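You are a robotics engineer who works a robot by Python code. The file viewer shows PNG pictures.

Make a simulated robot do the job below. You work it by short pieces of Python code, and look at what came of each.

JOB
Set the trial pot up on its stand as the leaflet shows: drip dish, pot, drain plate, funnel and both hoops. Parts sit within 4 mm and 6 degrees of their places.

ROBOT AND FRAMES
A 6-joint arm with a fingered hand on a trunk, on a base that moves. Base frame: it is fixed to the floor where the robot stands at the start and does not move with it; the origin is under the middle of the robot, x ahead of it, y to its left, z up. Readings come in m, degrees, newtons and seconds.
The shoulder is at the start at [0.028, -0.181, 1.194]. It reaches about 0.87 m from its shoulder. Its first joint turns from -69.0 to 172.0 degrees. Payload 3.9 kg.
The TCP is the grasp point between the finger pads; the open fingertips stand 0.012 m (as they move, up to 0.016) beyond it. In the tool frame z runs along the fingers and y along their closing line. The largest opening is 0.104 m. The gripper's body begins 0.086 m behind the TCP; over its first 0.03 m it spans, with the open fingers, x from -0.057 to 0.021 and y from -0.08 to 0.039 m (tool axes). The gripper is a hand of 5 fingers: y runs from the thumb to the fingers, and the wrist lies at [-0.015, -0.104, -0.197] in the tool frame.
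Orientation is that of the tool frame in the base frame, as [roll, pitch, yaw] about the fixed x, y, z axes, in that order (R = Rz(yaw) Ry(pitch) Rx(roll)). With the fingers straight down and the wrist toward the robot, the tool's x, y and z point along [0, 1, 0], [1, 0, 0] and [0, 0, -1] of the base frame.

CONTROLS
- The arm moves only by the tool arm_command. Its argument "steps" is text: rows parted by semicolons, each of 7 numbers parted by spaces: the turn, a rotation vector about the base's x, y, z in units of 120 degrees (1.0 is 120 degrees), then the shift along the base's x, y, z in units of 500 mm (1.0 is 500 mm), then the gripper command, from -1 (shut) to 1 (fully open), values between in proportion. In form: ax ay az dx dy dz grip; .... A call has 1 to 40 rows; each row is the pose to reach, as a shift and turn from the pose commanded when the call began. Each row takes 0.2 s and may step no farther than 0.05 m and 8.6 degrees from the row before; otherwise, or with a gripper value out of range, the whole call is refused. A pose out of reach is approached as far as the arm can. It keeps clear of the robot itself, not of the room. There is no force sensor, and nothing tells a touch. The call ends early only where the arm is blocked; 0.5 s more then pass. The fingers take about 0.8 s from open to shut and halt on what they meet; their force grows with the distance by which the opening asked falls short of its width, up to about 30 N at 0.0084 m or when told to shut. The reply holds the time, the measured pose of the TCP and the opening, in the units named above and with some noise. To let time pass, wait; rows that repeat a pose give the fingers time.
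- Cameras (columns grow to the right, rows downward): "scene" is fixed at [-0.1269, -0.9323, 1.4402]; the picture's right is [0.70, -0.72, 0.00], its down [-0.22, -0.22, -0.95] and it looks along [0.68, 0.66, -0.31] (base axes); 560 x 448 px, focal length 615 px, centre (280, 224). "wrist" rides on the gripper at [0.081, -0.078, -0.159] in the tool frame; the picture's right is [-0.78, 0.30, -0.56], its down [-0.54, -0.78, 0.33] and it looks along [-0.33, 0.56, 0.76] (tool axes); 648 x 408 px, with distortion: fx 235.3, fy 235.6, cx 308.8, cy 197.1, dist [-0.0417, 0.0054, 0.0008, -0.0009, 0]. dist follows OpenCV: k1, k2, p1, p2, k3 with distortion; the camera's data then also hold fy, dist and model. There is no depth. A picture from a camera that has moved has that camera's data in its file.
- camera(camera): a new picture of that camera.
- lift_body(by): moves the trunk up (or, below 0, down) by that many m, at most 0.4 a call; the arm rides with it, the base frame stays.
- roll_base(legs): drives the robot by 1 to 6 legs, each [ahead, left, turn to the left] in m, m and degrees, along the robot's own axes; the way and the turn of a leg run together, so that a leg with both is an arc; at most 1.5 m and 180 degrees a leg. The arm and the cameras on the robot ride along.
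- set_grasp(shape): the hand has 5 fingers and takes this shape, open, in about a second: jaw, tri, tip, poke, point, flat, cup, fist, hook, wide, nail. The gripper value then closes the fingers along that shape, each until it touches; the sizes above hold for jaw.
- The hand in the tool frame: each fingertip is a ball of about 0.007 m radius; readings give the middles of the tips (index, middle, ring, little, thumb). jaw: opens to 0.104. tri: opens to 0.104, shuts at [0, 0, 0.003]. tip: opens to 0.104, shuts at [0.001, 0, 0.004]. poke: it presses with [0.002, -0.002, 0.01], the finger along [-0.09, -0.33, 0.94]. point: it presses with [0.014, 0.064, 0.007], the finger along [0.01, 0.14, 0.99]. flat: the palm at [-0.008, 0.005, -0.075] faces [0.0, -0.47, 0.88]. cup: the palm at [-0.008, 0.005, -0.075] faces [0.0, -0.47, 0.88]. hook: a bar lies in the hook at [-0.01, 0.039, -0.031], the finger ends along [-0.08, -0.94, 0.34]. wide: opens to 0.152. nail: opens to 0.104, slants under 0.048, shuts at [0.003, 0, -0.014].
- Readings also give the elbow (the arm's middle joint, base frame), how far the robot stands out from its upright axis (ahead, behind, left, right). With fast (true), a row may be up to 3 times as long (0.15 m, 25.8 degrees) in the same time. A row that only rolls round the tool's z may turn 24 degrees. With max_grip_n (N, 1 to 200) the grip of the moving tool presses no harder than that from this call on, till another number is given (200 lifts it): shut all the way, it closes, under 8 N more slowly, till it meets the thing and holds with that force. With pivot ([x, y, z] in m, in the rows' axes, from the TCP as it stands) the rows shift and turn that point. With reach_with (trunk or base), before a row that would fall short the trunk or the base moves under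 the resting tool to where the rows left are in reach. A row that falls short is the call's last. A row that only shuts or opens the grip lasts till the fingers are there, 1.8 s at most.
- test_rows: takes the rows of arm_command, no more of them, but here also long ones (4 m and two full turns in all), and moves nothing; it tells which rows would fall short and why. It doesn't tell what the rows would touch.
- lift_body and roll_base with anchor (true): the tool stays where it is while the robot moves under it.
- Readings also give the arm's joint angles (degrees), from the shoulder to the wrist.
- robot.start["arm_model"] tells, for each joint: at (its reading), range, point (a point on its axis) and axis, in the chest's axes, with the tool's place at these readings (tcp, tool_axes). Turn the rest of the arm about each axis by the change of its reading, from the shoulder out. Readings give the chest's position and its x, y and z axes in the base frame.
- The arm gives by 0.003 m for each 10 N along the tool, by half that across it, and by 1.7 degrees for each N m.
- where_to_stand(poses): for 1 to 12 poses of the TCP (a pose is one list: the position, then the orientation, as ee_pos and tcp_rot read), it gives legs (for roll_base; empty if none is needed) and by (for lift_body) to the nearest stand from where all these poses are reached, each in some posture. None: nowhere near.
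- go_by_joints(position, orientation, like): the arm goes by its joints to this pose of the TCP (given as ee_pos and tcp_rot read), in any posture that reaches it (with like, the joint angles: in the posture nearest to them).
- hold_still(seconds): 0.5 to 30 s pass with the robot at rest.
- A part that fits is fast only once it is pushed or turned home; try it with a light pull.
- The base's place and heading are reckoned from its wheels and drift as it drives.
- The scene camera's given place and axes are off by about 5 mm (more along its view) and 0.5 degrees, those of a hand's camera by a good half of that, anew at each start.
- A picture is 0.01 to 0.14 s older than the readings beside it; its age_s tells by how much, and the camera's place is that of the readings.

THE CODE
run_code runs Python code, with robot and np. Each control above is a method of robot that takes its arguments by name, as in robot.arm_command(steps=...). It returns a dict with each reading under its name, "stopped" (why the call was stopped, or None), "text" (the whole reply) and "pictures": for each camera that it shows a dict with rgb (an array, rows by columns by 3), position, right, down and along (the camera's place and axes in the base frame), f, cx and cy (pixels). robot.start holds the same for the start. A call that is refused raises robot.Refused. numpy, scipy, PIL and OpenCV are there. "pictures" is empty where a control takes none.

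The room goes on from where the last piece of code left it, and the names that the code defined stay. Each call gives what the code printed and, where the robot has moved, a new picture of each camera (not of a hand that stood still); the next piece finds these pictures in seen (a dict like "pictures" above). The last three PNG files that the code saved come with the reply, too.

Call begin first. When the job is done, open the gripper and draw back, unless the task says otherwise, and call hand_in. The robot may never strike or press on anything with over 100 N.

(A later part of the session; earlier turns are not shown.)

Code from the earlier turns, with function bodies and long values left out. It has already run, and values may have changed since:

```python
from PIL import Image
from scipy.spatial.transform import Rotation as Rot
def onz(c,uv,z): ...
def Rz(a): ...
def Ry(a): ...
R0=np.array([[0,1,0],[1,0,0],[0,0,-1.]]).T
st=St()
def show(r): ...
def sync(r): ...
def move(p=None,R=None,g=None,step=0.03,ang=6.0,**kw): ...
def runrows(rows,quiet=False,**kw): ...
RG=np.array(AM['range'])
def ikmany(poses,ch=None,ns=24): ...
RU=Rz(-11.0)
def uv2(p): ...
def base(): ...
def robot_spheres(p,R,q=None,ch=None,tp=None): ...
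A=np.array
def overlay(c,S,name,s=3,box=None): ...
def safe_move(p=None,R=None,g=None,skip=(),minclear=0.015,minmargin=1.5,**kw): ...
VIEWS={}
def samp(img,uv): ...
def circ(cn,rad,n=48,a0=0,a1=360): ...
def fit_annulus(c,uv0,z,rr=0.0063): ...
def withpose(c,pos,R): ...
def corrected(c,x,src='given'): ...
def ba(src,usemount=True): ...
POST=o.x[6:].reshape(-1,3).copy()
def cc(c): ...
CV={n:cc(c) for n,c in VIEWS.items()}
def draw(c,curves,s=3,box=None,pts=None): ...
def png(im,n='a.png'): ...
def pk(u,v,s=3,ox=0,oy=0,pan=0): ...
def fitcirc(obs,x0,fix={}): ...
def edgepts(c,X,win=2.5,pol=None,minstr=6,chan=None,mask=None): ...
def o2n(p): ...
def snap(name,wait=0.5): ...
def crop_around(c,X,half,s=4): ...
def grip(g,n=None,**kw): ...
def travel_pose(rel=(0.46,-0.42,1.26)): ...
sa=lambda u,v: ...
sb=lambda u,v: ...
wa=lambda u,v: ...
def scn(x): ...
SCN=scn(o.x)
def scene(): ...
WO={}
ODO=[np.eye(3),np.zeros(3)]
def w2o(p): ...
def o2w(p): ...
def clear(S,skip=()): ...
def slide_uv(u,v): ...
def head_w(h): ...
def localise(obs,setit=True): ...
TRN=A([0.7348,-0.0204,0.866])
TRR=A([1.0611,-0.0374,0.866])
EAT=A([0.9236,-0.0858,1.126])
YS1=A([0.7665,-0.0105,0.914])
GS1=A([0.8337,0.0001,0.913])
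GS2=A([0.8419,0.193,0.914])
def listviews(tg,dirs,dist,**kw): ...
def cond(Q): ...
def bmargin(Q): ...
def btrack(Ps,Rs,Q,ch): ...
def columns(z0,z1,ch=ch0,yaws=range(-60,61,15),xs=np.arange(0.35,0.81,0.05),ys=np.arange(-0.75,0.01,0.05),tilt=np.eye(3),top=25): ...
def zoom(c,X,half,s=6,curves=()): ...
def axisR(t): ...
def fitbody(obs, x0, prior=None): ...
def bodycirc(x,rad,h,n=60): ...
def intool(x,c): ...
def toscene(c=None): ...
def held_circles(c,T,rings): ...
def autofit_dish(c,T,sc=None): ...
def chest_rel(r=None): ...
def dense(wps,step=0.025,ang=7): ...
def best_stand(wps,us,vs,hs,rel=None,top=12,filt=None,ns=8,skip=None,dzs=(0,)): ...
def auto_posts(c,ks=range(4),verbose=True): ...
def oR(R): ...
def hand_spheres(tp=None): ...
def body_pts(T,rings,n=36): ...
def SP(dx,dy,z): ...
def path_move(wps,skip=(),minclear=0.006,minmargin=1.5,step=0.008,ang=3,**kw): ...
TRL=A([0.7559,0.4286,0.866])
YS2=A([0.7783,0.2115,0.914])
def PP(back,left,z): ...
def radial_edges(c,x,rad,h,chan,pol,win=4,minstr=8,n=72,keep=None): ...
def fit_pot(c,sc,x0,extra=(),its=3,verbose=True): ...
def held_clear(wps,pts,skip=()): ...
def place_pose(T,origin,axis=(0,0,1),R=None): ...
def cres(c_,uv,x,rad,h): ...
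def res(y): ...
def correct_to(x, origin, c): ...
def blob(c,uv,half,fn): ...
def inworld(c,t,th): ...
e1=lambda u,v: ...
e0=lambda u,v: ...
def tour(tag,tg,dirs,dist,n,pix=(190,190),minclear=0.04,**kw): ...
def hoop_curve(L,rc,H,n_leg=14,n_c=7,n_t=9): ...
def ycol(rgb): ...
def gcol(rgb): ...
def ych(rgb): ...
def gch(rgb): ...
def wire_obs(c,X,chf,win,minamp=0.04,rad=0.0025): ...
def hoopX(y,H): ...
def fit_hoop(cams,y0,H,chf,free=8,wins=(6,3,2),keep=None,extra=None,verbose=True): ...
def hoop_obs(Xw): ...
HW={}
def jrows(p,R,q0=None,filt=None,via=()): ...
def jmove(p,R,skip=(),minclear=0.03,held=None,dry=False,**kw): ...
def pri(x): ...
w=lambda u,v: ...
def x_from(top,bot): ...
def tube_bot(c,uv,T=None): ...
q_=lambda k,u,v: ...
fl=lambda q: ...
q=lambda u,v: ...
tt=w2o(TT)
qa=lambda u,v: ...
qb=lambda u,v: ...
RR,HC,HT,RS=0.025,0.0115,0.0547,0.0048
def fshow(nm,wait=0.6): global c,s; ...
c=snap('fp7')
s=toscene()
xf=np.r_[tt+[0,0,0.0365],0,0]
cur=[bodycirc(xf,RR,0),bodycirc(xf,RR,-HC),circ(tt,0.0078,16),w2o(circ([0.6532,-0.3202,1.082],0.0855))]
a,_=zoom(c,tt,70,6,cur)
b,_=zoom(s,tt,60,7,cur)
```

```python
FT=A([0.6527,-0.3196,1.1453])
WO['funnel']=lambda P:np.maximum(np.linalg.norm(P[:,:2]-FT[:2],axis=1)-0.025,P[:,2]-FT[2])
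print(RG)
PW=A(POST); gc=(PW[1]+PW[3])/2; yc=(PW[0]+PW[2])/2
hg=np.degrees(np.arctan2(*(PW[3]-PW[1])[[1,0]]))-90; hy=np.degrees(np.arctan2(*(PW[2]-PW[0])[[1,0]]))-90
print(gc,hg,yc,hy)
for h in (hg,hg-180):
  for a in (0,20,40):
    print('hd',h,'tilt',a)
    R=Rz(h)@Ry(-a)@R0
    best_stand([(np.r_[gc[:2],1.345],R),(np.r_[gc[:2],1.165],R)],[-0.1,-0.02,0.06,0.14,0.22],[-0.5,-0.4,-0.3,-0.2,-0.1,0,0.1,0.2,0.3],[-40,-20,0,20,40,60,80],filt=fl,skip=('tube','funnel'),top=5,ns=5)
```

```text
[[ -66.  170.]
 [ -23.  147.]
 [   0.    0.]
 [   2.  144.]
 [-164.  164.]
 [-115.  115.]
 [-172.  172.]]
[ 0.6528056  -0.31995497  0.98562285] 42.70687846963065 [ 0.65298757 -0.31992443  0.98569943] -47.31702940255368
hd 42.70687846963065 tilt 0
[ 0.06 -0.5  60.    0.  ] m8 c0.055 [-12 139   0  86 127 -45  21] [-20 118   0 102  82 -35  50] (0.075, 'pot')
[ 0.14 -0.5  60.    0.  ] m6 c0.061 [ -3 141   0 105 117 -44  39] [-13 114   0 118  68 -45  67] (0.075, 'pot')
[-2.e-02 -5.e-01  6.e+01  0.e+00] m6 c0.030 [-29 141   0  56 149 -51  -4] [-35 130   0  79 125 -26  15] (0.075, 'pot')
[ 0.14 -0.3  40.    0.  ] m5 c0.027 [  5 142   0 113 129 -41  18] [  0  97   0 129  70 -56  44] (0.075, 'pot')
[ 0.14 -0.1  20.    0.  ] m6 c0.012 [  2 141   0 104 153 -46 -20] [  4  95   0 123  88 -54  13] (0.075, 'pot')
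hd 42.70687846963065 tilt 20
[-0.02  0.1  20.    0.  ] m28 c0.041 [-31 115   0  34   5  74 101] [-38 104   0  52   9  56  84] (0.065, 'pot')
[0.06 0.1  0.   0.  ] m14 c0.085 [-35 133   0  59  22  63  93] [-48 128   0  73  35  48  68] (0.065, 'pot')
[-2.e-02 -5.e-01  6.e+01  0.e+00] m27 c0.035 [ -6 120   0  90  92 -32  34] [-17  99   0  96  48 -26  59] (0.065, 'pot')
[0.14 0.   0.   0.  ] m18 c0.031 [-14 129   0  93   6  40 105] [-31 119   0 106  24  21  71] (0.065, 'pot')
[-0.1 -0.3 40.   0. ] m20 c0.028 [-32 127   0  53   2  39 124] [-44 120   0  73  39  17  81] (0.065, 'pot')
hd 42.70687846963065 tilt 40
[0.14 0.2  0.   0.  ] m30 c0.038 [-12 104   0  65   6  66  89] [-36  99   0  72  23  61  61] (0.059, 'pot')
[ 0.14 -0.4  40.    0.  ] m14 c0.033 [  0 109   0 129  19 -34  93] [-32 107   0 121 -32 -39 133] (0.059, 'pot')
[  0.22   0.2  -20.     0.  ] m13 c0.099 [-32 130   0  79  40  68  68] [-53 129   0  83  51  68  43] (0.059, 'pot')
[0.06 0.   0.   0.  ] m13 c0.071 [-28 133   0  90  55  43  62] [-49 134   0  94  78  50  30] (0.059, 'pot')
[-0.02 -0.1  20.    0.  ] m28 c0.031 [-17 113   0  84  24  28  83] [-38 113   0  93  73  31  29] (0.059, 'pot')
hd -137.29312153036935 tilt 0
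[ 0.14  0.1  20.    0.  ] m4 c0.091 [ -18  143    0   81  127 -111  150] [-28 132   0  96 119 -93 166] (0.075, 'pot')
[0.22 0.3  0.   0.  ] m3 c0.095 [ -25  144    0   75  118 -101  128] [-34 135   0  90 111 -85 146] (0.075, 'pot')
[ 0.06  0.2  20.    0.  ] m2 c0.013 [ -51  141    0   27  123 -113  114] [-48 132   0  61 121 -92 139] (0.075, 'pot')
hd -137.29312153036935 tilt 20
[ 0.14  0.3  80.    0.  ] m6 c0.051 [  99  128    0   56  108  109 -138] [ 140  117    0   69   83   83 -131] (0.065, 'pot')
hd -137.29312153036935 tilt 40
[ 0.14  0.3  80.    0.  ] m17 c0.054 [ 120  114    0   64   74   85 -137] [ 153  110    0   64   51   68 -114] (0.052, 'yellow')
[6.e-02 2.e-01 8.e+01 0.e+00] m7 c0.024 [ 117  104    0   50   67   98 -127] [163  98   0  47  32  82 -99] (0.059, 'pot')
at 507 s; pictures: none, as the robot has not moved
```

```python
G=HW['green']; gdir=Rot.from_rotvec(G[3:6]).as_matrix()[:,0]; hG=np.degrees(np.arctan2(gdir[1],gdir[0]))-90; print(hG)
tp_open=A([[0.009,0.024,0.004],[-0.009,0.024,0.0034],[-0.025,-0.006,-0.06],[-0.036,-0.007,-0.066],[0,-0.024,0.003]])
for a in (-10,0,5,8,12,16):
    R=Rz(hG)@Ry(-a)@R0; S=robot_spheres(G[:3]-R[:,2]*0.003,R,None,None,tp_open)
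    print(a,round(float((WO['yellow'](S[:,:3])-S[:,3]).min()),4))
for h in (hg,hg-180):
  for a in (-15,0,8):
    print('hd',h,'tilt',a)
    R=Rz(h)@Ry(-a)@R0
    best_stand([(np.r_[gc[:2],1.27],R),(np.r_[gc[:2],1.165],R)],[-0.1,-0.02,0.06,0.14,0.22],[-0.5,-0.4,-0.3,-0.2,-0.1,0,0.1,0.2,0.3],[-30,-15,0,15,30,45,60],filt=fl,skip=('tube','funnel'),top=6,ns=5,dzs=(0.03,))
```

```text
-3.2119890517445953
-10 0.0241
0 0.0166
5 0.0119
8 0.0091
12 0.0044
16 -0.0002
hd 42.70687846963065 tilt -15
[ 0.06 -0.1  30.    0.03] m20 c0.042 [-10 127   0  94 131 -56 -11] [-16 116   0 101 113 -48  -3] (0.066, 'pot')
[-2.e-02 -4.e-01  6.e+01  3.e-02] m20 c0.042 [-22 127   0  69 131 -58   1] [-29 120   0  77 122 -46   6] (0.066, 'pot')
[-2.0e-02 -2.0e-01  4.5e+01  3.0e-02] m26 c0.036 [-13 121   0  77 127 -62 -10] [-17 111   0  85 114 -53  -4] (0.066, 'pot')
[0.22 0.2  0.   0.03] m21 c0.035 [ -8 126   0  93 141 -64 -45] [-13 114   0 100 126 -55 -39] (0.066, 'pot')
[ 6.0e-02 -3.0e-01  4.5e+01  3.0e-02] m14 c0.048 [-14 133   0  95 129 -50   8] [-22 124   0 102 111 -40  19] (0.066, 'pot')
[ 0.14  0.   15.    0.03] m12 c0.040 [-10 135   0 102 142 -51 -24] [-18 124   0 109 123 -41 -13] (0.066, 'pot')
hd 42.70687846963065 tilt 0
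[ 6.e-02 -5.e-01  6.e+01  3.e-02] m21 c0.056 [-14 126   0  99 100 -39  39] [-24 117   0 103  76 -32  55] (0.075, 'pot')
[-2.e-02 -1.e-01  3.e+01  3.e-02] m13 c0.031 [-20 128   0  76 151 -46 -34] [-29 123   0  80 151 -33 -38] (0.075, 'pot')
[-2.0e-02 -3.0e-01  4.5e+01  3.0e-02] m21 c0.031 [-16 126   0  87 127 -38  -1] [-24 118   0  93 110 -27  10] (0.075, 'pot')
[ 0.06 -0.2  30.    0.03] m13 c0.029 [-13 134   0 103 134 -31  -5] [-22 122   0 110 102 -22  16] (0.075, 'pot')
[0.14 0.3  0.   0.03] m11 c0.041 [-48 121   0  32   2  85  86] [-55 117   0  42   6  72  79] (0.075, 'pot')
[ 0.06  0.1  15.    0.03] m10 c0.032 [-16 123   0  74 154 -57 -51] [-24 117   0  79 152 -46 -56] (0.075, 'pot')
hd 42.70687846963065 tilt 8
[ 6.e-02 -5.e-01  6.e+01  3.e-02] m34 c0.051 [ -6 113   0 106  76 -43  51] [-18 103   0 107  55 -38  62] (0.071, 'pot')
[ 6.0e-02 -4.0e-01  4.5e+01  3.0e-02] m18 c0.043 [-16 129   0 109  88 -23  46] [-29 120   0 109  50 -19  73] (0.071, 'pot')
[-2.e-02 -5.e-01  6.e+01  3.e-02] m24 c0.039 [-20 123   0  86 104 -29  28] [-31 116   0  89  79 -19  48] (0.071, 'pot')
[ 0.06 -0.2  30.    0.03] m29 c0.036 [ -4 118   0 111 107 -31  12] [-14 105   0 114  79 -28  25] (0.071, 'pot')
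[-2.0e-02 -3.0e-01  4.5e+01  3.0e-02] m35 c0.031 [ -5 112   0  96 102 -39  13] [-12 100   0  99  83 -33  21] (0.071, 'pot')
[ 0.14 -0.3  30.    0.03] m11 c0.036 [-12 136   0 125  76 -16  58] [-28 125   0 123  31 -18  89] (0.071, 'pot')
hd -137.29312153036935 tilt -15
[0.22 0.3  0.   0.03] m17 c0.073 [-18 130   0  87 115 -89 137] [-26 123   0  93 108 -80 145] (0.066, 'pot')
[ 0.06  0.2  15.    0.03] m10 c0.063 [-40 137   0  56 131 -91 131] [-47 133   0  64 130 -78 137] (0.066, 'pot')
[ 0.14  0.1  15.    0.03] m8 c0.081 [-18 137   0  95 127 -89 157] [-27 131   0 101 119 -78 164] (0.066, 'pot')
[-2.0e-02 -1.0e-01  4.5e+01  3.0e-02] m7 c0.058 [ -27  126    0   63  126 -101  161] [-33 120   0  71 123 -89 165] (0.066, 'pot')
[ 0.14  0.3  15.    0.03] m9 c0.016 [  -6  111    0   74   97 -105  136] [  -2   94    0   80   81 -106  141] (0.066, 'pot')
[ 1.4e-01 -2.0e-01  4.5e+01  3.0e-02] m6 c0.054 [  -6  132    0  106  134  -94 -166] [ -14  120    0  113  122  -86 -159] (0.066, 'pot')
hd -137.29312153036935 tilt 0
[ 0.14  0.2  15.    0.03] m13 c0.082 [ -24  131    0   84  113 -102  149] [-33 127   0  89 110 -90 156] (0.075, 'pot')
[ 2.2e-01 -3.0e-01  6.0e+01  3.0e-02] m11 c0.052 [  -6  131    0  108  147 -104 -149] [ -15  122    0  114  136  -93 -145] (0.075, 'pot')
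[ 0.14  0.3  15.    0.03] m10 c0.059 [ -22  120    0   73   99 -105  136] [-30 115   0  78  97 -95 144] (0.075, 'pot')
[ 0.06  0.3  30.    0.03] m8 c0.023 [ -24  110    0   45   90 -107  122] [ -26  102    0   53   87 -100  131] (0.075, 'pot')
[ 0.06  0.1  30.    0.03] m6 c0.067 [ -24  125    0   74  113 -109  153] [-33 120   0  79 112 -97 159] (0.075, 'pot')
[ 0.06  0.2  15.    0.03] m4 c0.053 [-52 143   0  47 129 -99 129] [-59 141   0  54 130 -87 135] (0.075, 'pot')
hd -137.29312153036935 tilt 8
[ 0.14  0.2  15.    0.03] m11 c0.092 [ -30  135    0   82  114 -104  148] [-41 133   0  85 113 -92 155] (0.071, 'pot')
[ 0.14  0.3  15.    0.03] m9 c0.069 [ -29  124    0   72  100 -106  137] [-39 121   0  75 101 -95 144] (0.071, 'pot')
[ 0.06  0.3  30.    0.03] m8 c0.028 [ -35  113    0   43   93 -107  121] [-44 109   0  49  97 -97 131] (0.071, 'pot')
[ 2.2e-01 -3.0e-01  6.0e+01  3.0e-02] m8 c0.080 [ -15  136    0  102  152 -107 -155] [ -26  132    0  106  146  -93 -154] (0.071, 'pot')
[0.22 0.3  0.   0.03] m5 c0.100 [-32 142   0  86 112 -95 141] [-43 139   0  89 111 -84 149] (0.071, 'pot')
[-2.0e-02  1.0e-01  4.5e+01  3.0e-02] m2 c0.017 [ -46  117    0   34  108 -113  129] [ -53  114    0   42  114 -102  138] (0.071, 'pot')
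at 507 s; pictures: none, as the robot has not moved
```

```python
a=4
Rpk=Rz(hG)@Ry(-a)@R0; Rpl=Rz(hg)@Ry(-a)@R0
print('pick')
best_stand([(np.r_[G[:2],1.40],Rpk),(np.r_[G[:2],1.095],Rpk)],[0.04,0.08,0.12,0.16,0.2],[0.1,0.15,0.2,0.25,0.3],[15,25,35,45,55],filt=fl,skip=('green',),top=8,ns=5,dzs=(0.03,))
print('place high')
best_stand([(np.r_[gc[:2],1.385],Rpl),(np.r_[gc[:2],1.165],Rpl)],[-0.06,-0.02,0.02,0.06,0.1,0.14],[-0.45,-0.4,-0.35,-0.3,-0.25,-0.2,-0.15,-0.1],[25,30,35,40,45,50,55],filt=fl,skip=('tube','funnel'),top=14,ns=5,dzs=(0.03,))
```

```text
pick
[4.0e-02 1.0e-01 5.5e+01 3.0e-02] m16 c0.059 [-10 131   0  81  96 -62  62] [-34 107   0  94  51 -48  97] (0.004, 'yellow')
[8.0e-02 3.0e-01 3.5e+01 3.0e-02] m15 c0.044 [ -3 132   0  93 100 -55  52] [-28 102   0 105  44 -45  87] (0.004, 'yellow')
[4.0e-02 2.0e-01 4.5e+01 3.0e-02] m14 c0.064 [-10 133   0  84 101 -57  55] [-34 109   0  97  50 -42  94] (0.004, 'yellow')
[1.6e-01 2.5e-01 3.5e+01 3.0e-02] m9 c0.046 [  3 138   0 111  98 -56  68] [-28 103   0 121  37 -57 100] (0.004, 'yellow')
[2.0e-01 2.5e-01 3.5e+01 3.0e-02] m10 c0.021 [  9 137   0 119  97 -60  73] [-24  94   0 129  33 -68  97] (0.004, 'yellow')
[1.6e-01 1.5e-01 4.5e+01 3.0e-02] m8 c0.058 [  1 139   0 109  97 -61  77] [-31 108   0 120  40 -60 111] (0.004, 'yellow')
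[1.2e-01 2.5e-01 3.5e+01 3.0e-02] m8 c0.068 [ -3 139   0 102 102 -52  62] [-33 111   0 112  40 -47 103] (0.004, 'yellow')
[8.0e-02 1.5e-01 4.5e+01 3.0e-02] m7 c0.080 [-11 140   0  91 103 -55  64] [-39 118   0 103  47 -43 108] (0.004, 'yellow')
place high
[-2.0e-02 -4.0e-01  5.5e+01  3.0e-02] m15 c0.041 [-10 132   0  76 131 -48   3] [-15 104   0  95  83 -35  29] (0.074, 'pot')
[-2.0e-02 -3.5e-01  5.0e+01  3.0e-02] m14 c0.041 [-11 133   0  77 136 -47  -3] [-17 106   0  96  87 -32  24] (0.074, 'pot')
[-0.06 -0.1  25.    0.03] m12 c0.043 [-45 135   0  31   4  71 120] [-51 125   0  60  12  40 102] (0.074, 'pot')
[-2.0e-02 -3.0e-01  4.5e+01  3.0e-02] m12 c0.037 [-12 135   0  76 143 -47 -11] [-19 110   0  96  95 -29  17] (0.074, 'pot')
[ 2.0e-02 -2.0e-01  3.5e+01  3.0e-02] m12 c0.029 [ -6 135   0  85 145 -47 -15] [-10 102   0 105  91 -37  12] (0.074, 'pot')
[ 1.0e-01 -4.5e-01  5.5e+01  3.0e-02] m10 c0.050 [ -1 137   0 103 115 -42  32] [-15 104   0 117  58 -43  61] (0.074, 'pot')
[-6.0e-02 -2.5e-01  4.5e+01  3.0e-02] m15 c0.024 [-16 132   0  62 149 -54 -22] [-18 108   0  85 113 -32  -5] (0.074, 'pot')
[ 6.0e-02 -4.5e-01  5.5e+01  3.0e-02] m9 c0.054 [ -7 138   0  94 123 -41  22] [-19 109   0 109  65 -35  56] (0.074, 'pot')
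[-6.0e-02 -4.0e-01  5.5e+01  3.0e-02] m11 c0.023 [-23 136   0  58 148 -51 -13] [-30 118   0  81 116 -23   8] (0.074, 'pot')
[ 1.e-01 -4.e-01  5.e+01  3.e-02] m9 c0.042 [  0 138   0 106 119 -41  28] [-12 101   0 119  59 -45  56] (0.074, 'pot')
[ 2.0e-02 -1.5e-01  3.0e+01  3.0e-02] m9 c0.026 [-10 138   0  80 155 -49 -26] [-18 113   0 101 111 -27  -3] (0.074, 'pot')
[ 1.0e-01 -3.5e-01  4.5e+01  3.0e-02] m9 c0.033 [  2 138   0 107 123 -40  21] [ -9  97   0 121  61 -47  49] (0.074, 'pot')
[ 1.4e-01 -4.0e-01  5.0e+01  3.0e-02] m9 c0.029 [  5 138   0 114 114 -41  36] [ -8  94   0 127  54 -55  58] (0.074, 'pot')
[ 1.4e-01 -4.5e-01  5.5e+01  3.0e-02] m9 c0.043 [  3 138   0 111 111 -42  41] [-12 100   0 124  53 -50  66] (0.074, 'pot')
at 507 s; pictures: none, as the robot has not moved
```

```python
seenb=sorted(set(tuple(np.r_[(RU.T@np.r_[v['base'][:2],0])[:2].round(2),round(v['base'][2])]) for v in VIEWS.values() if 'base' in v))
print(seenb)
rel=chest_rel()
def chest_at(u,v,h,dz=0.0): return RU@A([u,v,dz])+Rz(h)@rel[0],Rz(h)@rel[1]
ims=[]
for (u,v,h) in [(0.02,-0.3,45),(0.02,-0.35,50),(0.06,-0.42,52)]:
    ch=chest_at(u,v,h,0.03); res=[]
    for z in (1.385,1.3,1.23,1.165):
        p=np.r_[gc[:2],z]; so=[q for q in ikmany([(p,Rpl)],ch,30)[0] if fl(q) and q[5]<0]; q=so[0]; res.append((q.round(0),round(float(cond(q[None])[0]),3)))
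        if z==1.23: S=robot_spheres(p,Rpl,q,ch)
    print(u,v,h,res)
    tor=A([np.r_[(RU@A([u,v,0]))[:2],z,0.2] for z in (0.7,0.9,1.1,1.3)])
    sc=dict(SCN); sc['rgb']=s['rgb']; overlay(sc,np.vstack([S,tor]),'t.png',1); ims.append(A(Image.open('t.png')))
png(np.hstack(ims),'a.png')
import os; os.remove('t.png')
```

```text
[(np.float64(-0.0), np.float64(0.16), np.float64(2.0)), (np.float64(0.02), np.float64(0.07), np.float64(71.0)), (np.float64(0.03), np.float64(-0.05), np.float64(16.0)), (np.float64(0.03), np.float64(0.06), np.float64(12.0)), (np.float64(0.06), np.float64(0.19), np.float64(6.0)), (np.float64(0.09), np.float64(0.1), np.float64(0.0)), (np.float64(0.15), np.float64(0.22), np.float64(56.0)), (np.float64(0.16), np.float64(0.27), np.float64(64.0)), (np.float64(1.1), np.float64(-0.8), np.float64(110.0)), (np.float64(1.18), np.float64(-0.78), np.float64(168.0)), (np.float64(1.53), np.float64(-0.19), np.float64(168.0))]
Traceback (most recent call last):
  File "code138", line 9, in <module>
    p=np.r_[gc[:2],z]; so=[q for q in ikmany([(p,Rpl)],ch,30)[0] if fl(q) and q[5]<0]; q=so[0]; res.append((q.round(0),round(float(cond(q[None])[0]),3)))
                                                                                         ~~^^^
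IndexError: list index out of range
at 507 s; pictures: none, as the robot has not moved
```

```python
ims=[]
for (u,v,h) in [(-0.02,-0.3,45),(-0.02,-0.35,50),(0.06,-0.45,55)]:
    ch=chest_at(u,v,h,0.03); print(u,v,h)
    for z in (1.385,1.3,1.23,1.165):
        p=np.r_[gc[:2],z]; so=[q for q in ikmany([(p,Rpl)],ch,30)[0] if fl(q)]
        print('  ',z,[(q.round(0).astype(int).tolist(),round(float(cond(q[None])[0]),3)) for q in so])
        if z==1.23 and so: S=robot_spheres(p,Rpl,so[0],ch)
    tor=A([np.r_[(RU@A([u,v,0]))[:2],z,0.2] for z in (0.7,0.9,1.1,1.3)])
    sc=dict(SCN); sc['rgb']=s['rgb']; overlay(sc,np.vstack([S,tor]),'t.png',1); ims.append(A(Image.open('t.png')))
png(np.hstack(ims),'a.png'); os.remove('t.png') if 'os' in dir() else None
print(list(VIEWS.keys()))
```

```text
-0.02 -0.3 45
   1.385 [([-12, 135, 0, 76, 143, -47, -11], 0.056)]
   1.3 [([-10, 124, 0, 89, 123, -39, 2], 0.042)]
   1.23 [([-12, 115, 0, 95, 106, -35, 11], 0.038)]
   1.165 [([-19, 110, 0, 96, 95, -29, 17], 0.037)]
-0.02 -0.35 50
   1.385 [([-11, 133, 0, 77, 136, -47, -3], 0.054)]
   1.3 [([-9, 121, 0, 89, 114, -41, 10], 0.045)]
   1.23 [([-10, 111, 0, 95, 98, -38, 19], 0.042)]
   1.165 [([-17, 106, 0, 96, 87, -32, 24], 0.041)]
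0.06 -0.45 55
   1.385 [([-7, 138, 0, 94, 123, -41, 22], 0.055)]
   1.3 [([-7, 124, 0, 104, 96, -39, 39], 0.058)]
   1.23 [([-11, 114, 0, 108, 78, -39, 48], 0.065)]
   1.165 [([-19, 109, 0, 109, 65, -35, 56], 0.062)]
['s_top', 's3', 's4', 's5', 's1', 's2', 's0', 's8', 's9', 'A_top', 'B0', 'B1', 'd0', 'd1', 'd2', 'd3', 'd4', 'd5', 'd6', 'd7_0', 'd7_1', 'd7_2', 'd8', 'd9_0', 'd9_1', 'd9_2', 'd9_3', 'd9_4', 'd9_5', 'd9_6', 'C0', 'C1', 'C2', 'C3', 'C4', 'C5', 'C6', 'C7', 'C8', 'C9', 'P0', 'P1', 'P2', 'P3', 'P4', 'P5', 'P6', 'P7', 'P8', 'P9', 'P10', 'Q0', 'Q1', 'Q2', 'Q3', 'Q4', 'Q5', 'Q6_0', 'Q6_1', 'Q6_2', 'T0', 'H0', 'H1', 'T1', 'T2', 'T3', 'T4', 'T5', 'T6', 'U0', 'U1', 'U2', 'U3', 'U4', 'U5', 'U6', 'V0', 'V1', 'V2', 'F0', 'F1', 'F2', 'F3', 'fn10', 'fn11', 'fn12', 'fn13', 'fp0', 'fp1', 'fp2', 'fp3', 'fp4', 'fp5', 'fp6', 'fp7']
at 507 s; pictures: t.png, a.png
```

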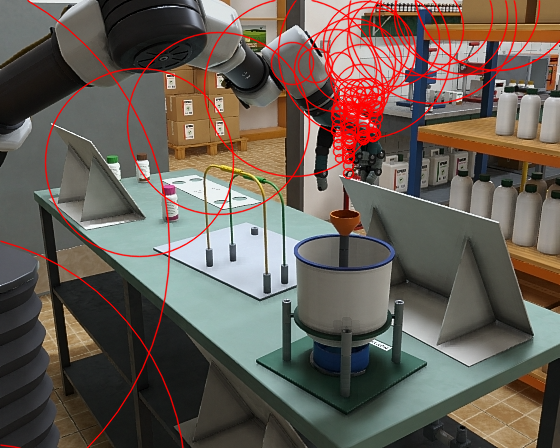

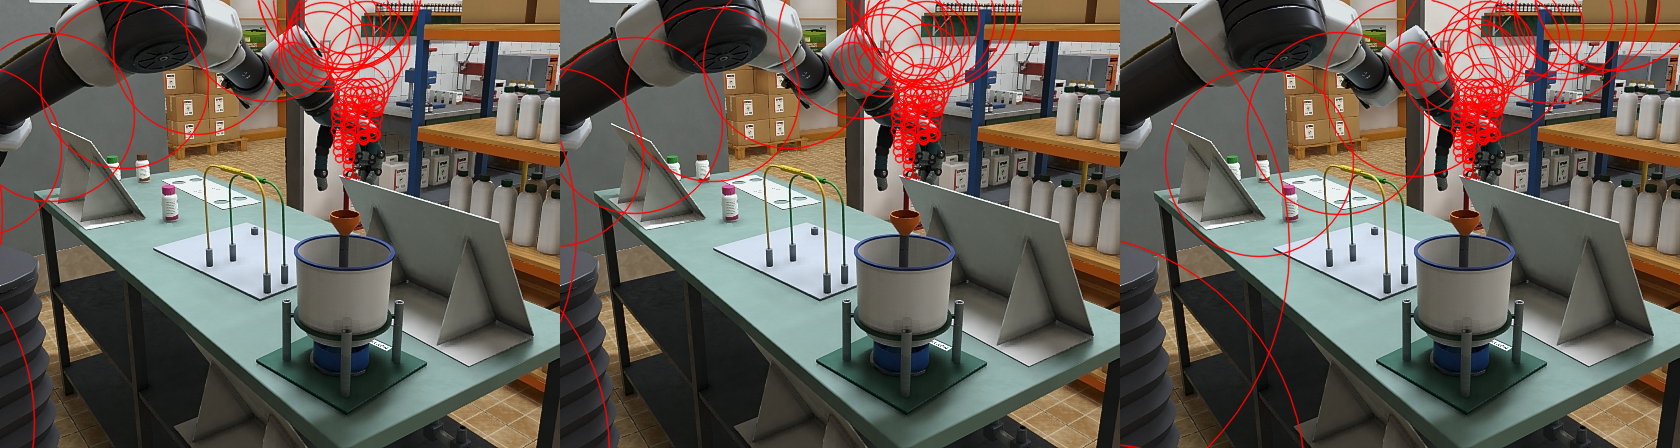

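```python
c0=CV['fp0']
for uv in [(325,400),(320,305)]:
    X=onz(c0,A(uv,float),0.0); print('box',(RU.T@o2w(X)).round(2))
b=base(); Hh=Rz(b[2])
pc=np.r_[b[:2],0]+Hh@A([0.48,-0.53,1.32]); Rc_=Hh@Rz(-55)@Ry(-4)@R0
path_move([(st.p+[0,0,0.06],st.R),(pc,Rc_)],minclear=0.02,step=0.025,ang=5)
r=robot.lift_body(by=0.03); sync(r); show(r); print(r['trunk travel left (down, up)'])
r=slide_uv(0.05,0.1)
r=head_w(55)
c=snap('G0'); s=toscene()
def lmdraw(c,sc=2.5,box=None,extra=()):
    cur=[w2o(hoopX(HW[n],H)) for n,H in (('yellow',0.222),('green',0.191)) if n in HW]+[w2o(circ(X,0.003,6)) for X in (TRN,TRR,TRL,YS1,YS2,GS1,GS2,EAT)]+list(extra)
    return draw(c,cur,sc,box)
png(lmdraw(c),'a.png')
```

```text
box [ 0.01 -1.23  0.  ]
box [ 0.57 -1.23  0.  ]
margin 12 maxstep 4 clear (0.061, 'funnel') end [-10. 135.   0. 100.  90. -59.  81.]
t 509.4 pos [0.6223, -0.3602, 1.3182] rot [176.0, 0.2, 47.5] open 0.0732 J [-10.1, 135.4, 0.0, 100.8, 90.2, -59.0, 81.6] base [0.0392, 0.0516, 12.5] stopped None
t 510.5 pos [0.6226, -0.3615, 1.3473] rot [176.1, 0.0, 47.6] open 0.0732 J [-10.8, 135.7, 0.0, 100.4, 90.5, -58.7, 81.3] base [0.0392, 0.0516, 12.5] stopped None
[-0.45, 0.007]
t 512.0 pos [0.5965, -0.3405, 1.3502] rot [175.9, 0.2, 47.5] open 0.0732 J [-10.7, 135.8, 0.0, 100.5, 90.6, -58.7, 81.3] base [0.0173, 0.075, 12.4] stopped None
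t 514.3 pos [0.7246, 0.1717, 1.348] rot [176.1, 0.3, 90.9] open 0.0732 J [-10.7, 135.8, 0.0, 100.4, 90.7, -58.8, 81.2] base [0.0159, 0.0737, 55.7] stopped None
at 515 s; pictures: scene, wrist, a.png
```

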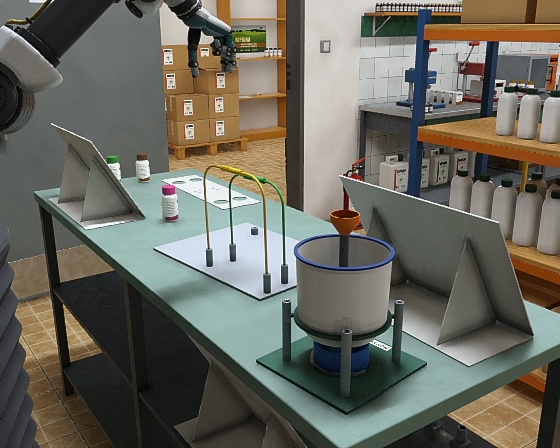

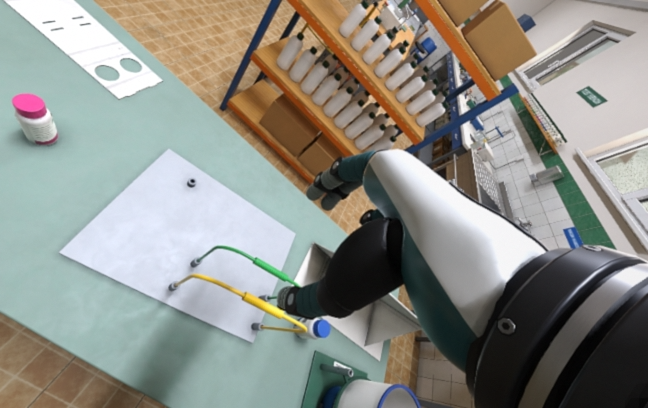

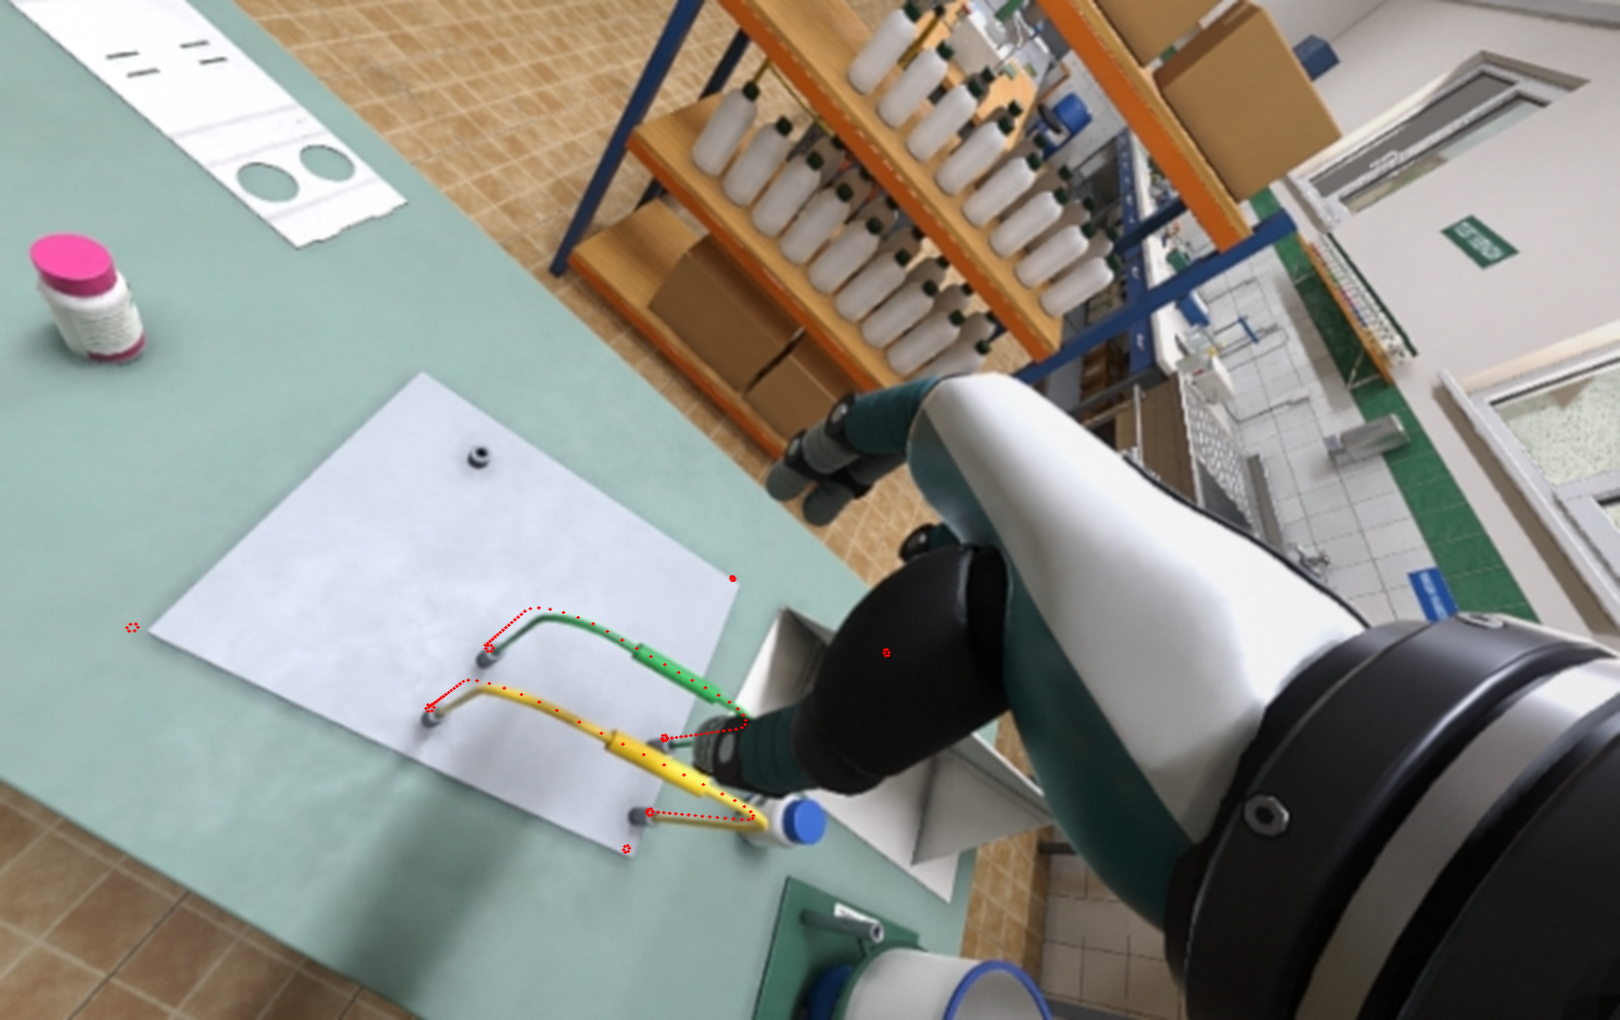

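```python
localise([(c,TRL,wa(148,631)),(c,TRN,wa(632,856)),(c,TRR,wa(740,582)),(c,POST[2],wa(877,932))])
safe_move(w2o(G[:3])+[0,0,0.11],oR(Rpk),g=-0.3,step=0.025,ang=5)
c=snap('G1'); s=toscene()
png(lmdraw(c),'a.png')
```

```text
odo [-0.0528 -0.0211 -0.0004] 1.17 res [-0.3 -0.2  0.3 -0.6 -0.4  1.   0.6  0.1 -0.2]
margin 14 maxstep 3 clear (0.062, 'yellow') end [-11. 105.   0.  99.  61. -65.  82.]
t 516.9 pos [0.7788, 0.0931, 1.211] rot [176.0, -0.1, 88.2] open 0.0345 J [-9.5, 103.9, 0.0, 100.5, 60.3, -66.8, 81.2] base [0.0159, 0.0737, 55.7] stopped None
at 517 s; pictures: scene, wrist, a.png
```

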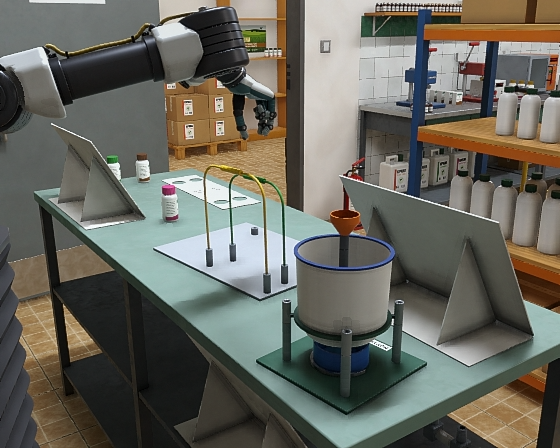

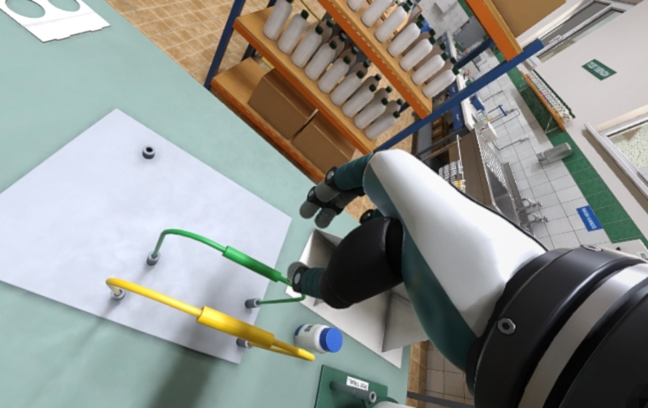

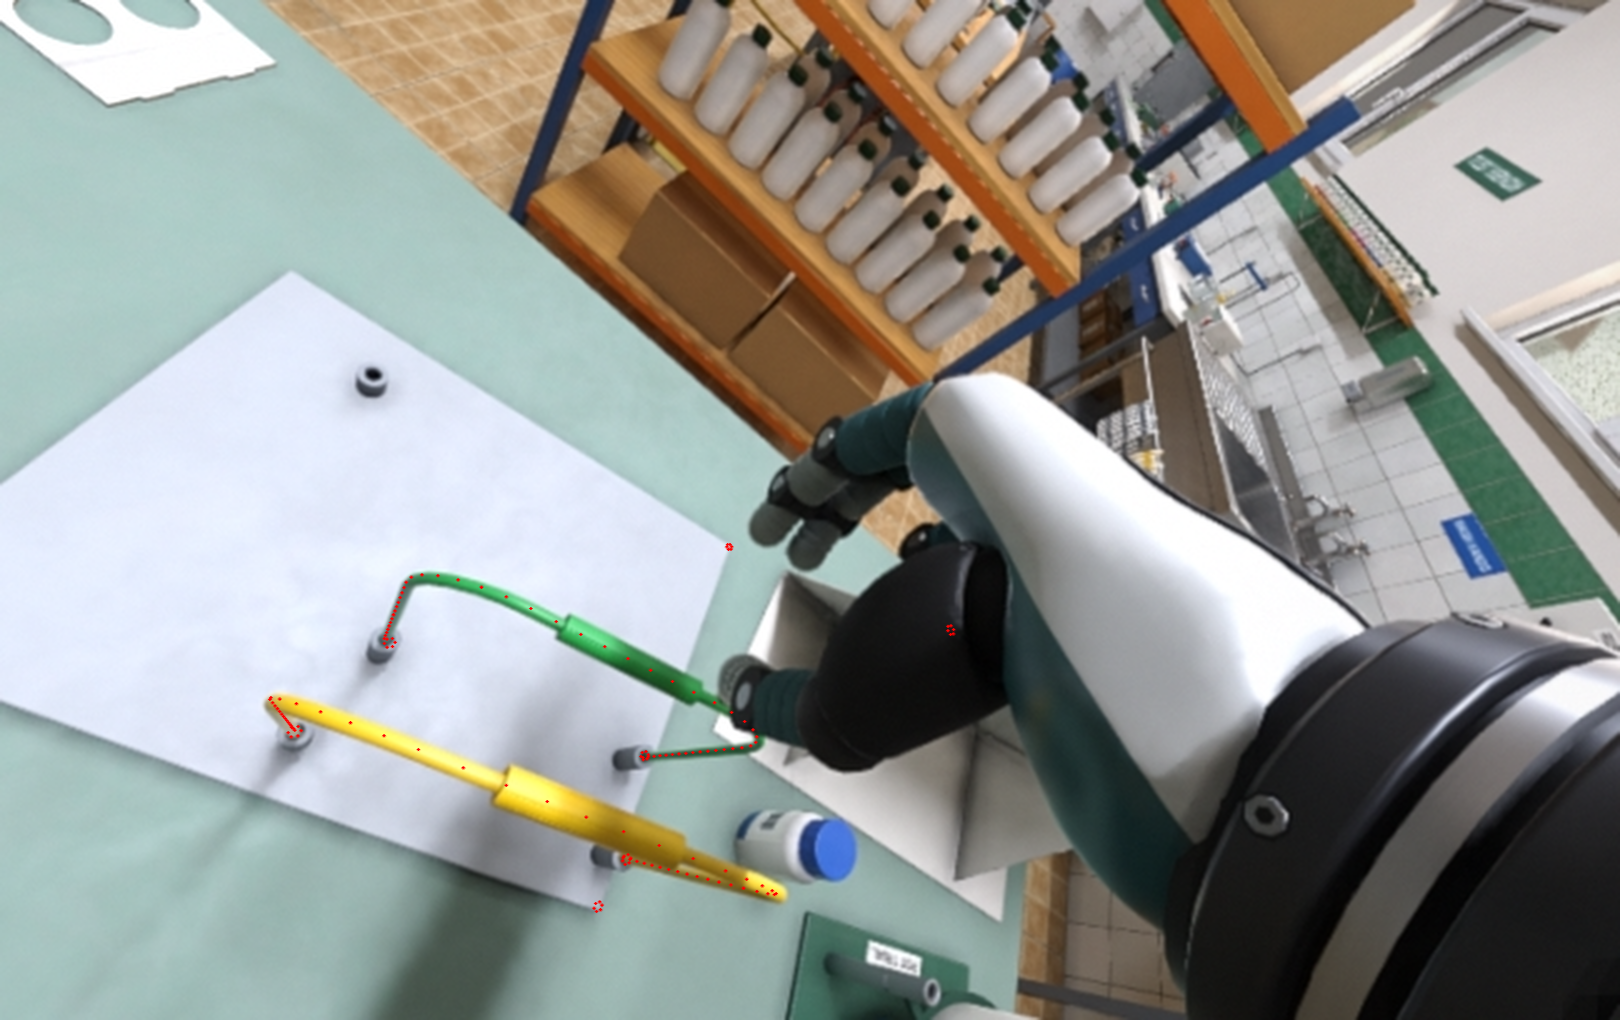

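```python
def y2o(y):
    y=A(y,float).copy(); y[:3]=w2o(y[:3]); y[3:6]=Rot.from_matrix(ODO[0]@Rot.from_rotvec(y[3:6]).as_matrix()).as_rotvec(); return y
def ydesc(y,H=0.23):
    R=Rot.from_rotvec(y[3:6]).as_matrix(); hd=np.degrees(np.arctan2(R[1,0],R[0,0]))-90; Rl=Rz(hd+90).T@R
    print('mid',y[:3].round(4),'hd %.2f'%hd,'inplane %.2f outplane %.2f'%(np.degrees(np.arcsin(Rl[0,2])),np.degrees(np.arcsin(Rl[1,2]))),'L',y[6].round(4))
    return hd
y0=y2o(G); ydesc(y0)
yg=fit_hoop([c,s],y0,0.185,gch,free=6); ydesc(yg)
safe_move(yg[:3]+[0,0,0.035],st.R,step=0.015,skip=('green',),minclear=0.005)
c=snap('G2'); s=toscene()
yg2=fit_hoop([c,CV['G1'],s],yg,0.185,gch,free=6); ydesc(yg2)
png(draw(c,[hoopX(yg2,0.185)],4,(60,160,400,400)),'a.png')
im,o=zoom(s,yg2[:3],50,10,[hoopX(yg2,0.185),(c['ee']+c['tips']@c['Rt'].T)[[0,1,4]]]); png(im,'b.png')
print(c['Rt'].T@(yg2[:3]-c['ee']),c['tips'])
```

```text
mid [0.7793 0.0946 1.101 ] hd -2.04 inplane -0.04 outplane 1.17 L 0.1976
n [48, 47] med 0.13
mid [0.7782 0.0932 1.1024] hd -1.80 inplane -0.19 outplane 1.41 L 0.1976
margin 43 maxstep 3 clear (0.023, 'yellow') end [-21. 102.   0. 100.  53. -59.  90.]
t 518.9 pos [0.7791, 0.0922, 1.1376] rot [176.0, -0.1, 88.2] open 0.0357 J [-19.2, 100.5, 0.0, 100.4, 51.9, -60.7, 88.5] base [0.0159, 0.0737, 55.7] stopped None
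n [39, 48, 46] med 0.11
mid [0.7782 0.093  1.1023] hd -1.75 inplane -0.20 outplane 1.33 L 0.1976
[ 0.00080915 -0.00337819  0.03519663] [[ 0.0084  0.025   0.004 ]
 [-0.0091  0.0248  0.0035]
 [-0.0245 -0.007  -0.0546]
 [-0.0372 -0.0072 -0.0617]
 [ 0.0004 -0.0263  0.003 ]]
at 519 s; pictures: scene, wrist, a.png, b.png
```

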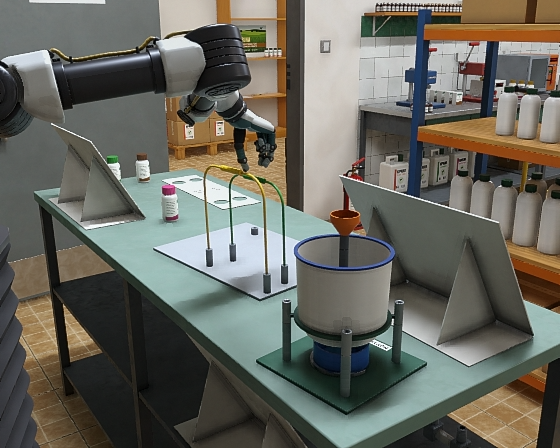

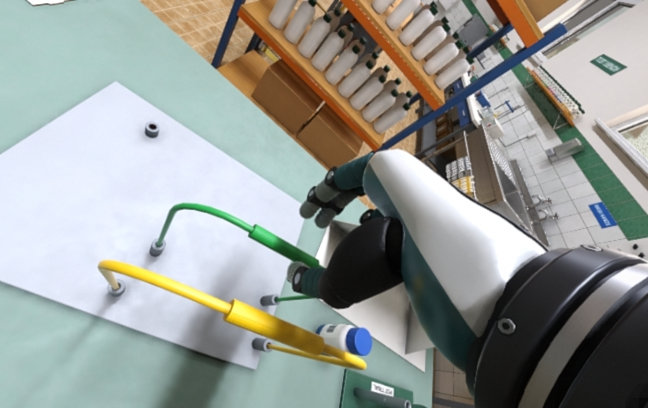

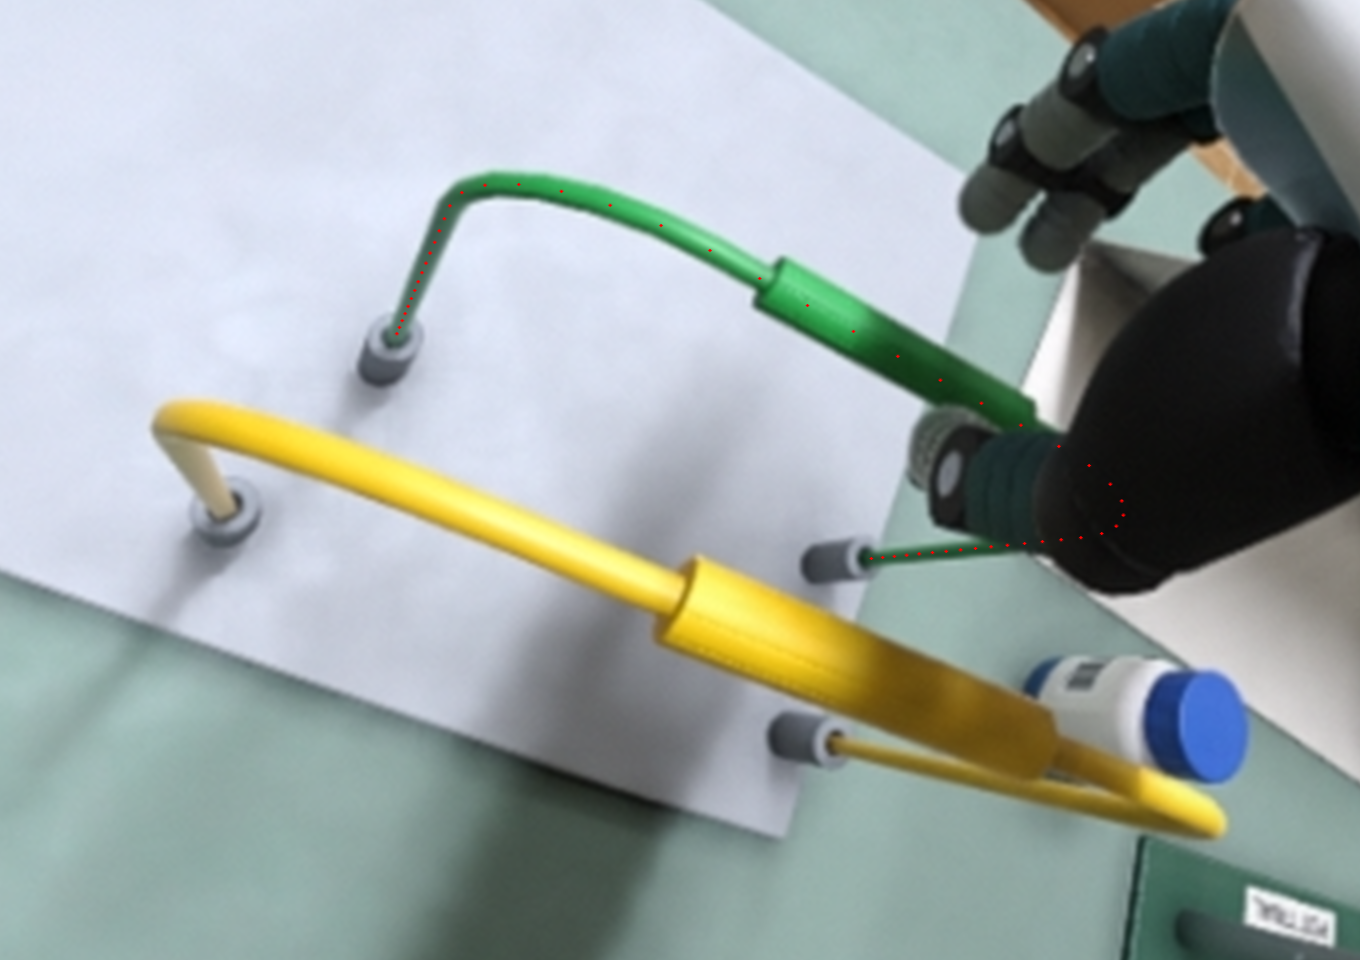

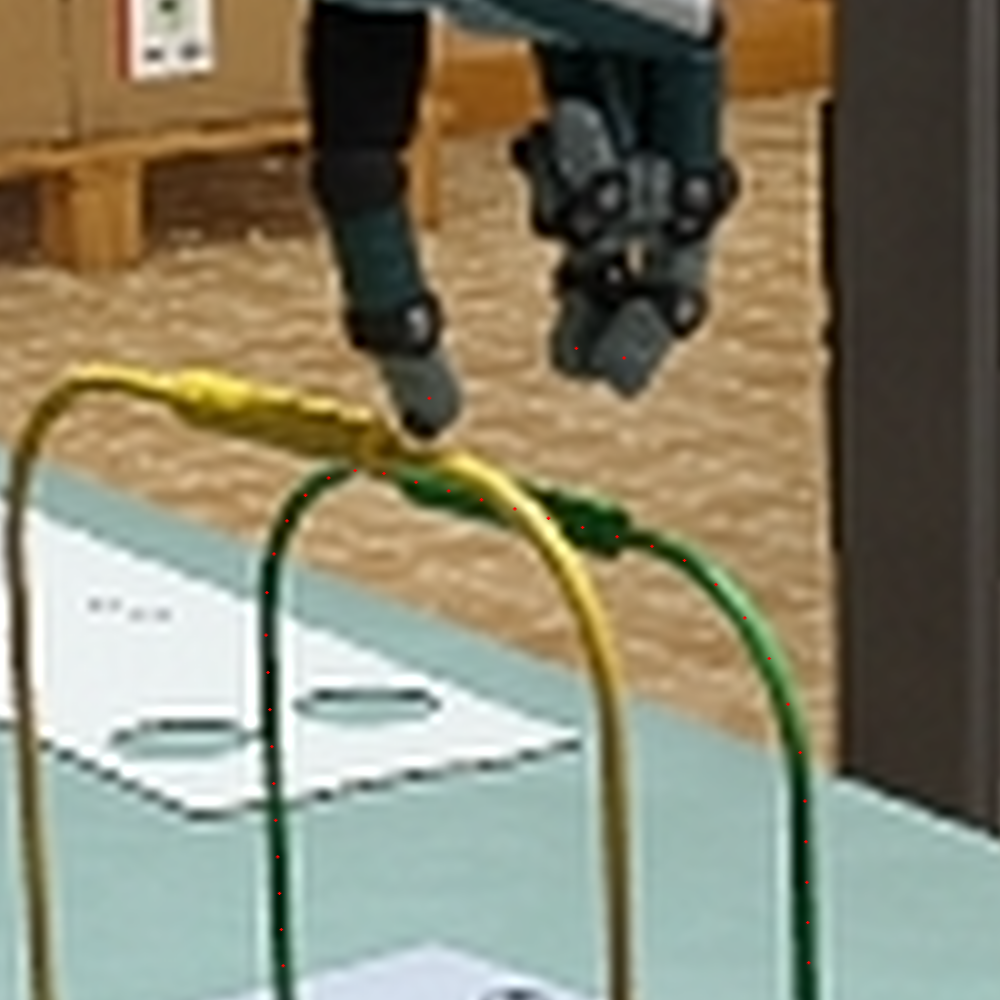

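```python
d=st.R@A([0.0008,-0.0014,0.0318])
path_move([(st.p+d,st.R,-0.45)],skip=('green',),minclear=0.005,step=0.006)
c=snap('G3'); s=toscene()
print(c['Rt'].T@(yg2[:3]-c['ee']),c['tips'])
png(draw(c,[hoopX(yg2,0.185)],8,(220,160,400,320)),'a.png')
im,o=zoom(s,yg2[:3],32,16,[hoopX(yg2,0.185),(c['ee']+c['tips']@c['Rt'].T)[[0,1,4]]]); png(im,'b.png')
```

```text
margin 37 maxstep 4 clear (0.013, 'yellow') end [-29. 104.   0.  98.  50. -53.  96.]
t 521.0 pos [0.7808, 0.0941, 1.1059] rot [176.0, -0.1, 88.2] open 0.0272 J [-26.5, 102.6, 0.0, 99.3, 49.7, -55.1, 94.3] base [0.0159, 0.0737, 55.7] stopped None
[-0.0009882  -0.00281229  0.00355585] [[ 0.0092  0.022   0.004 ]
 [-0.0089  0.022   0.0037]
 [-0.0245 -0.007  -0.0546]
 [-0.0356 -0.0078 -0.0621]
 [-0.0002 -0.022   0.0031]]
at 522 s; pictures: scene, wrist, a.png, b.png
```

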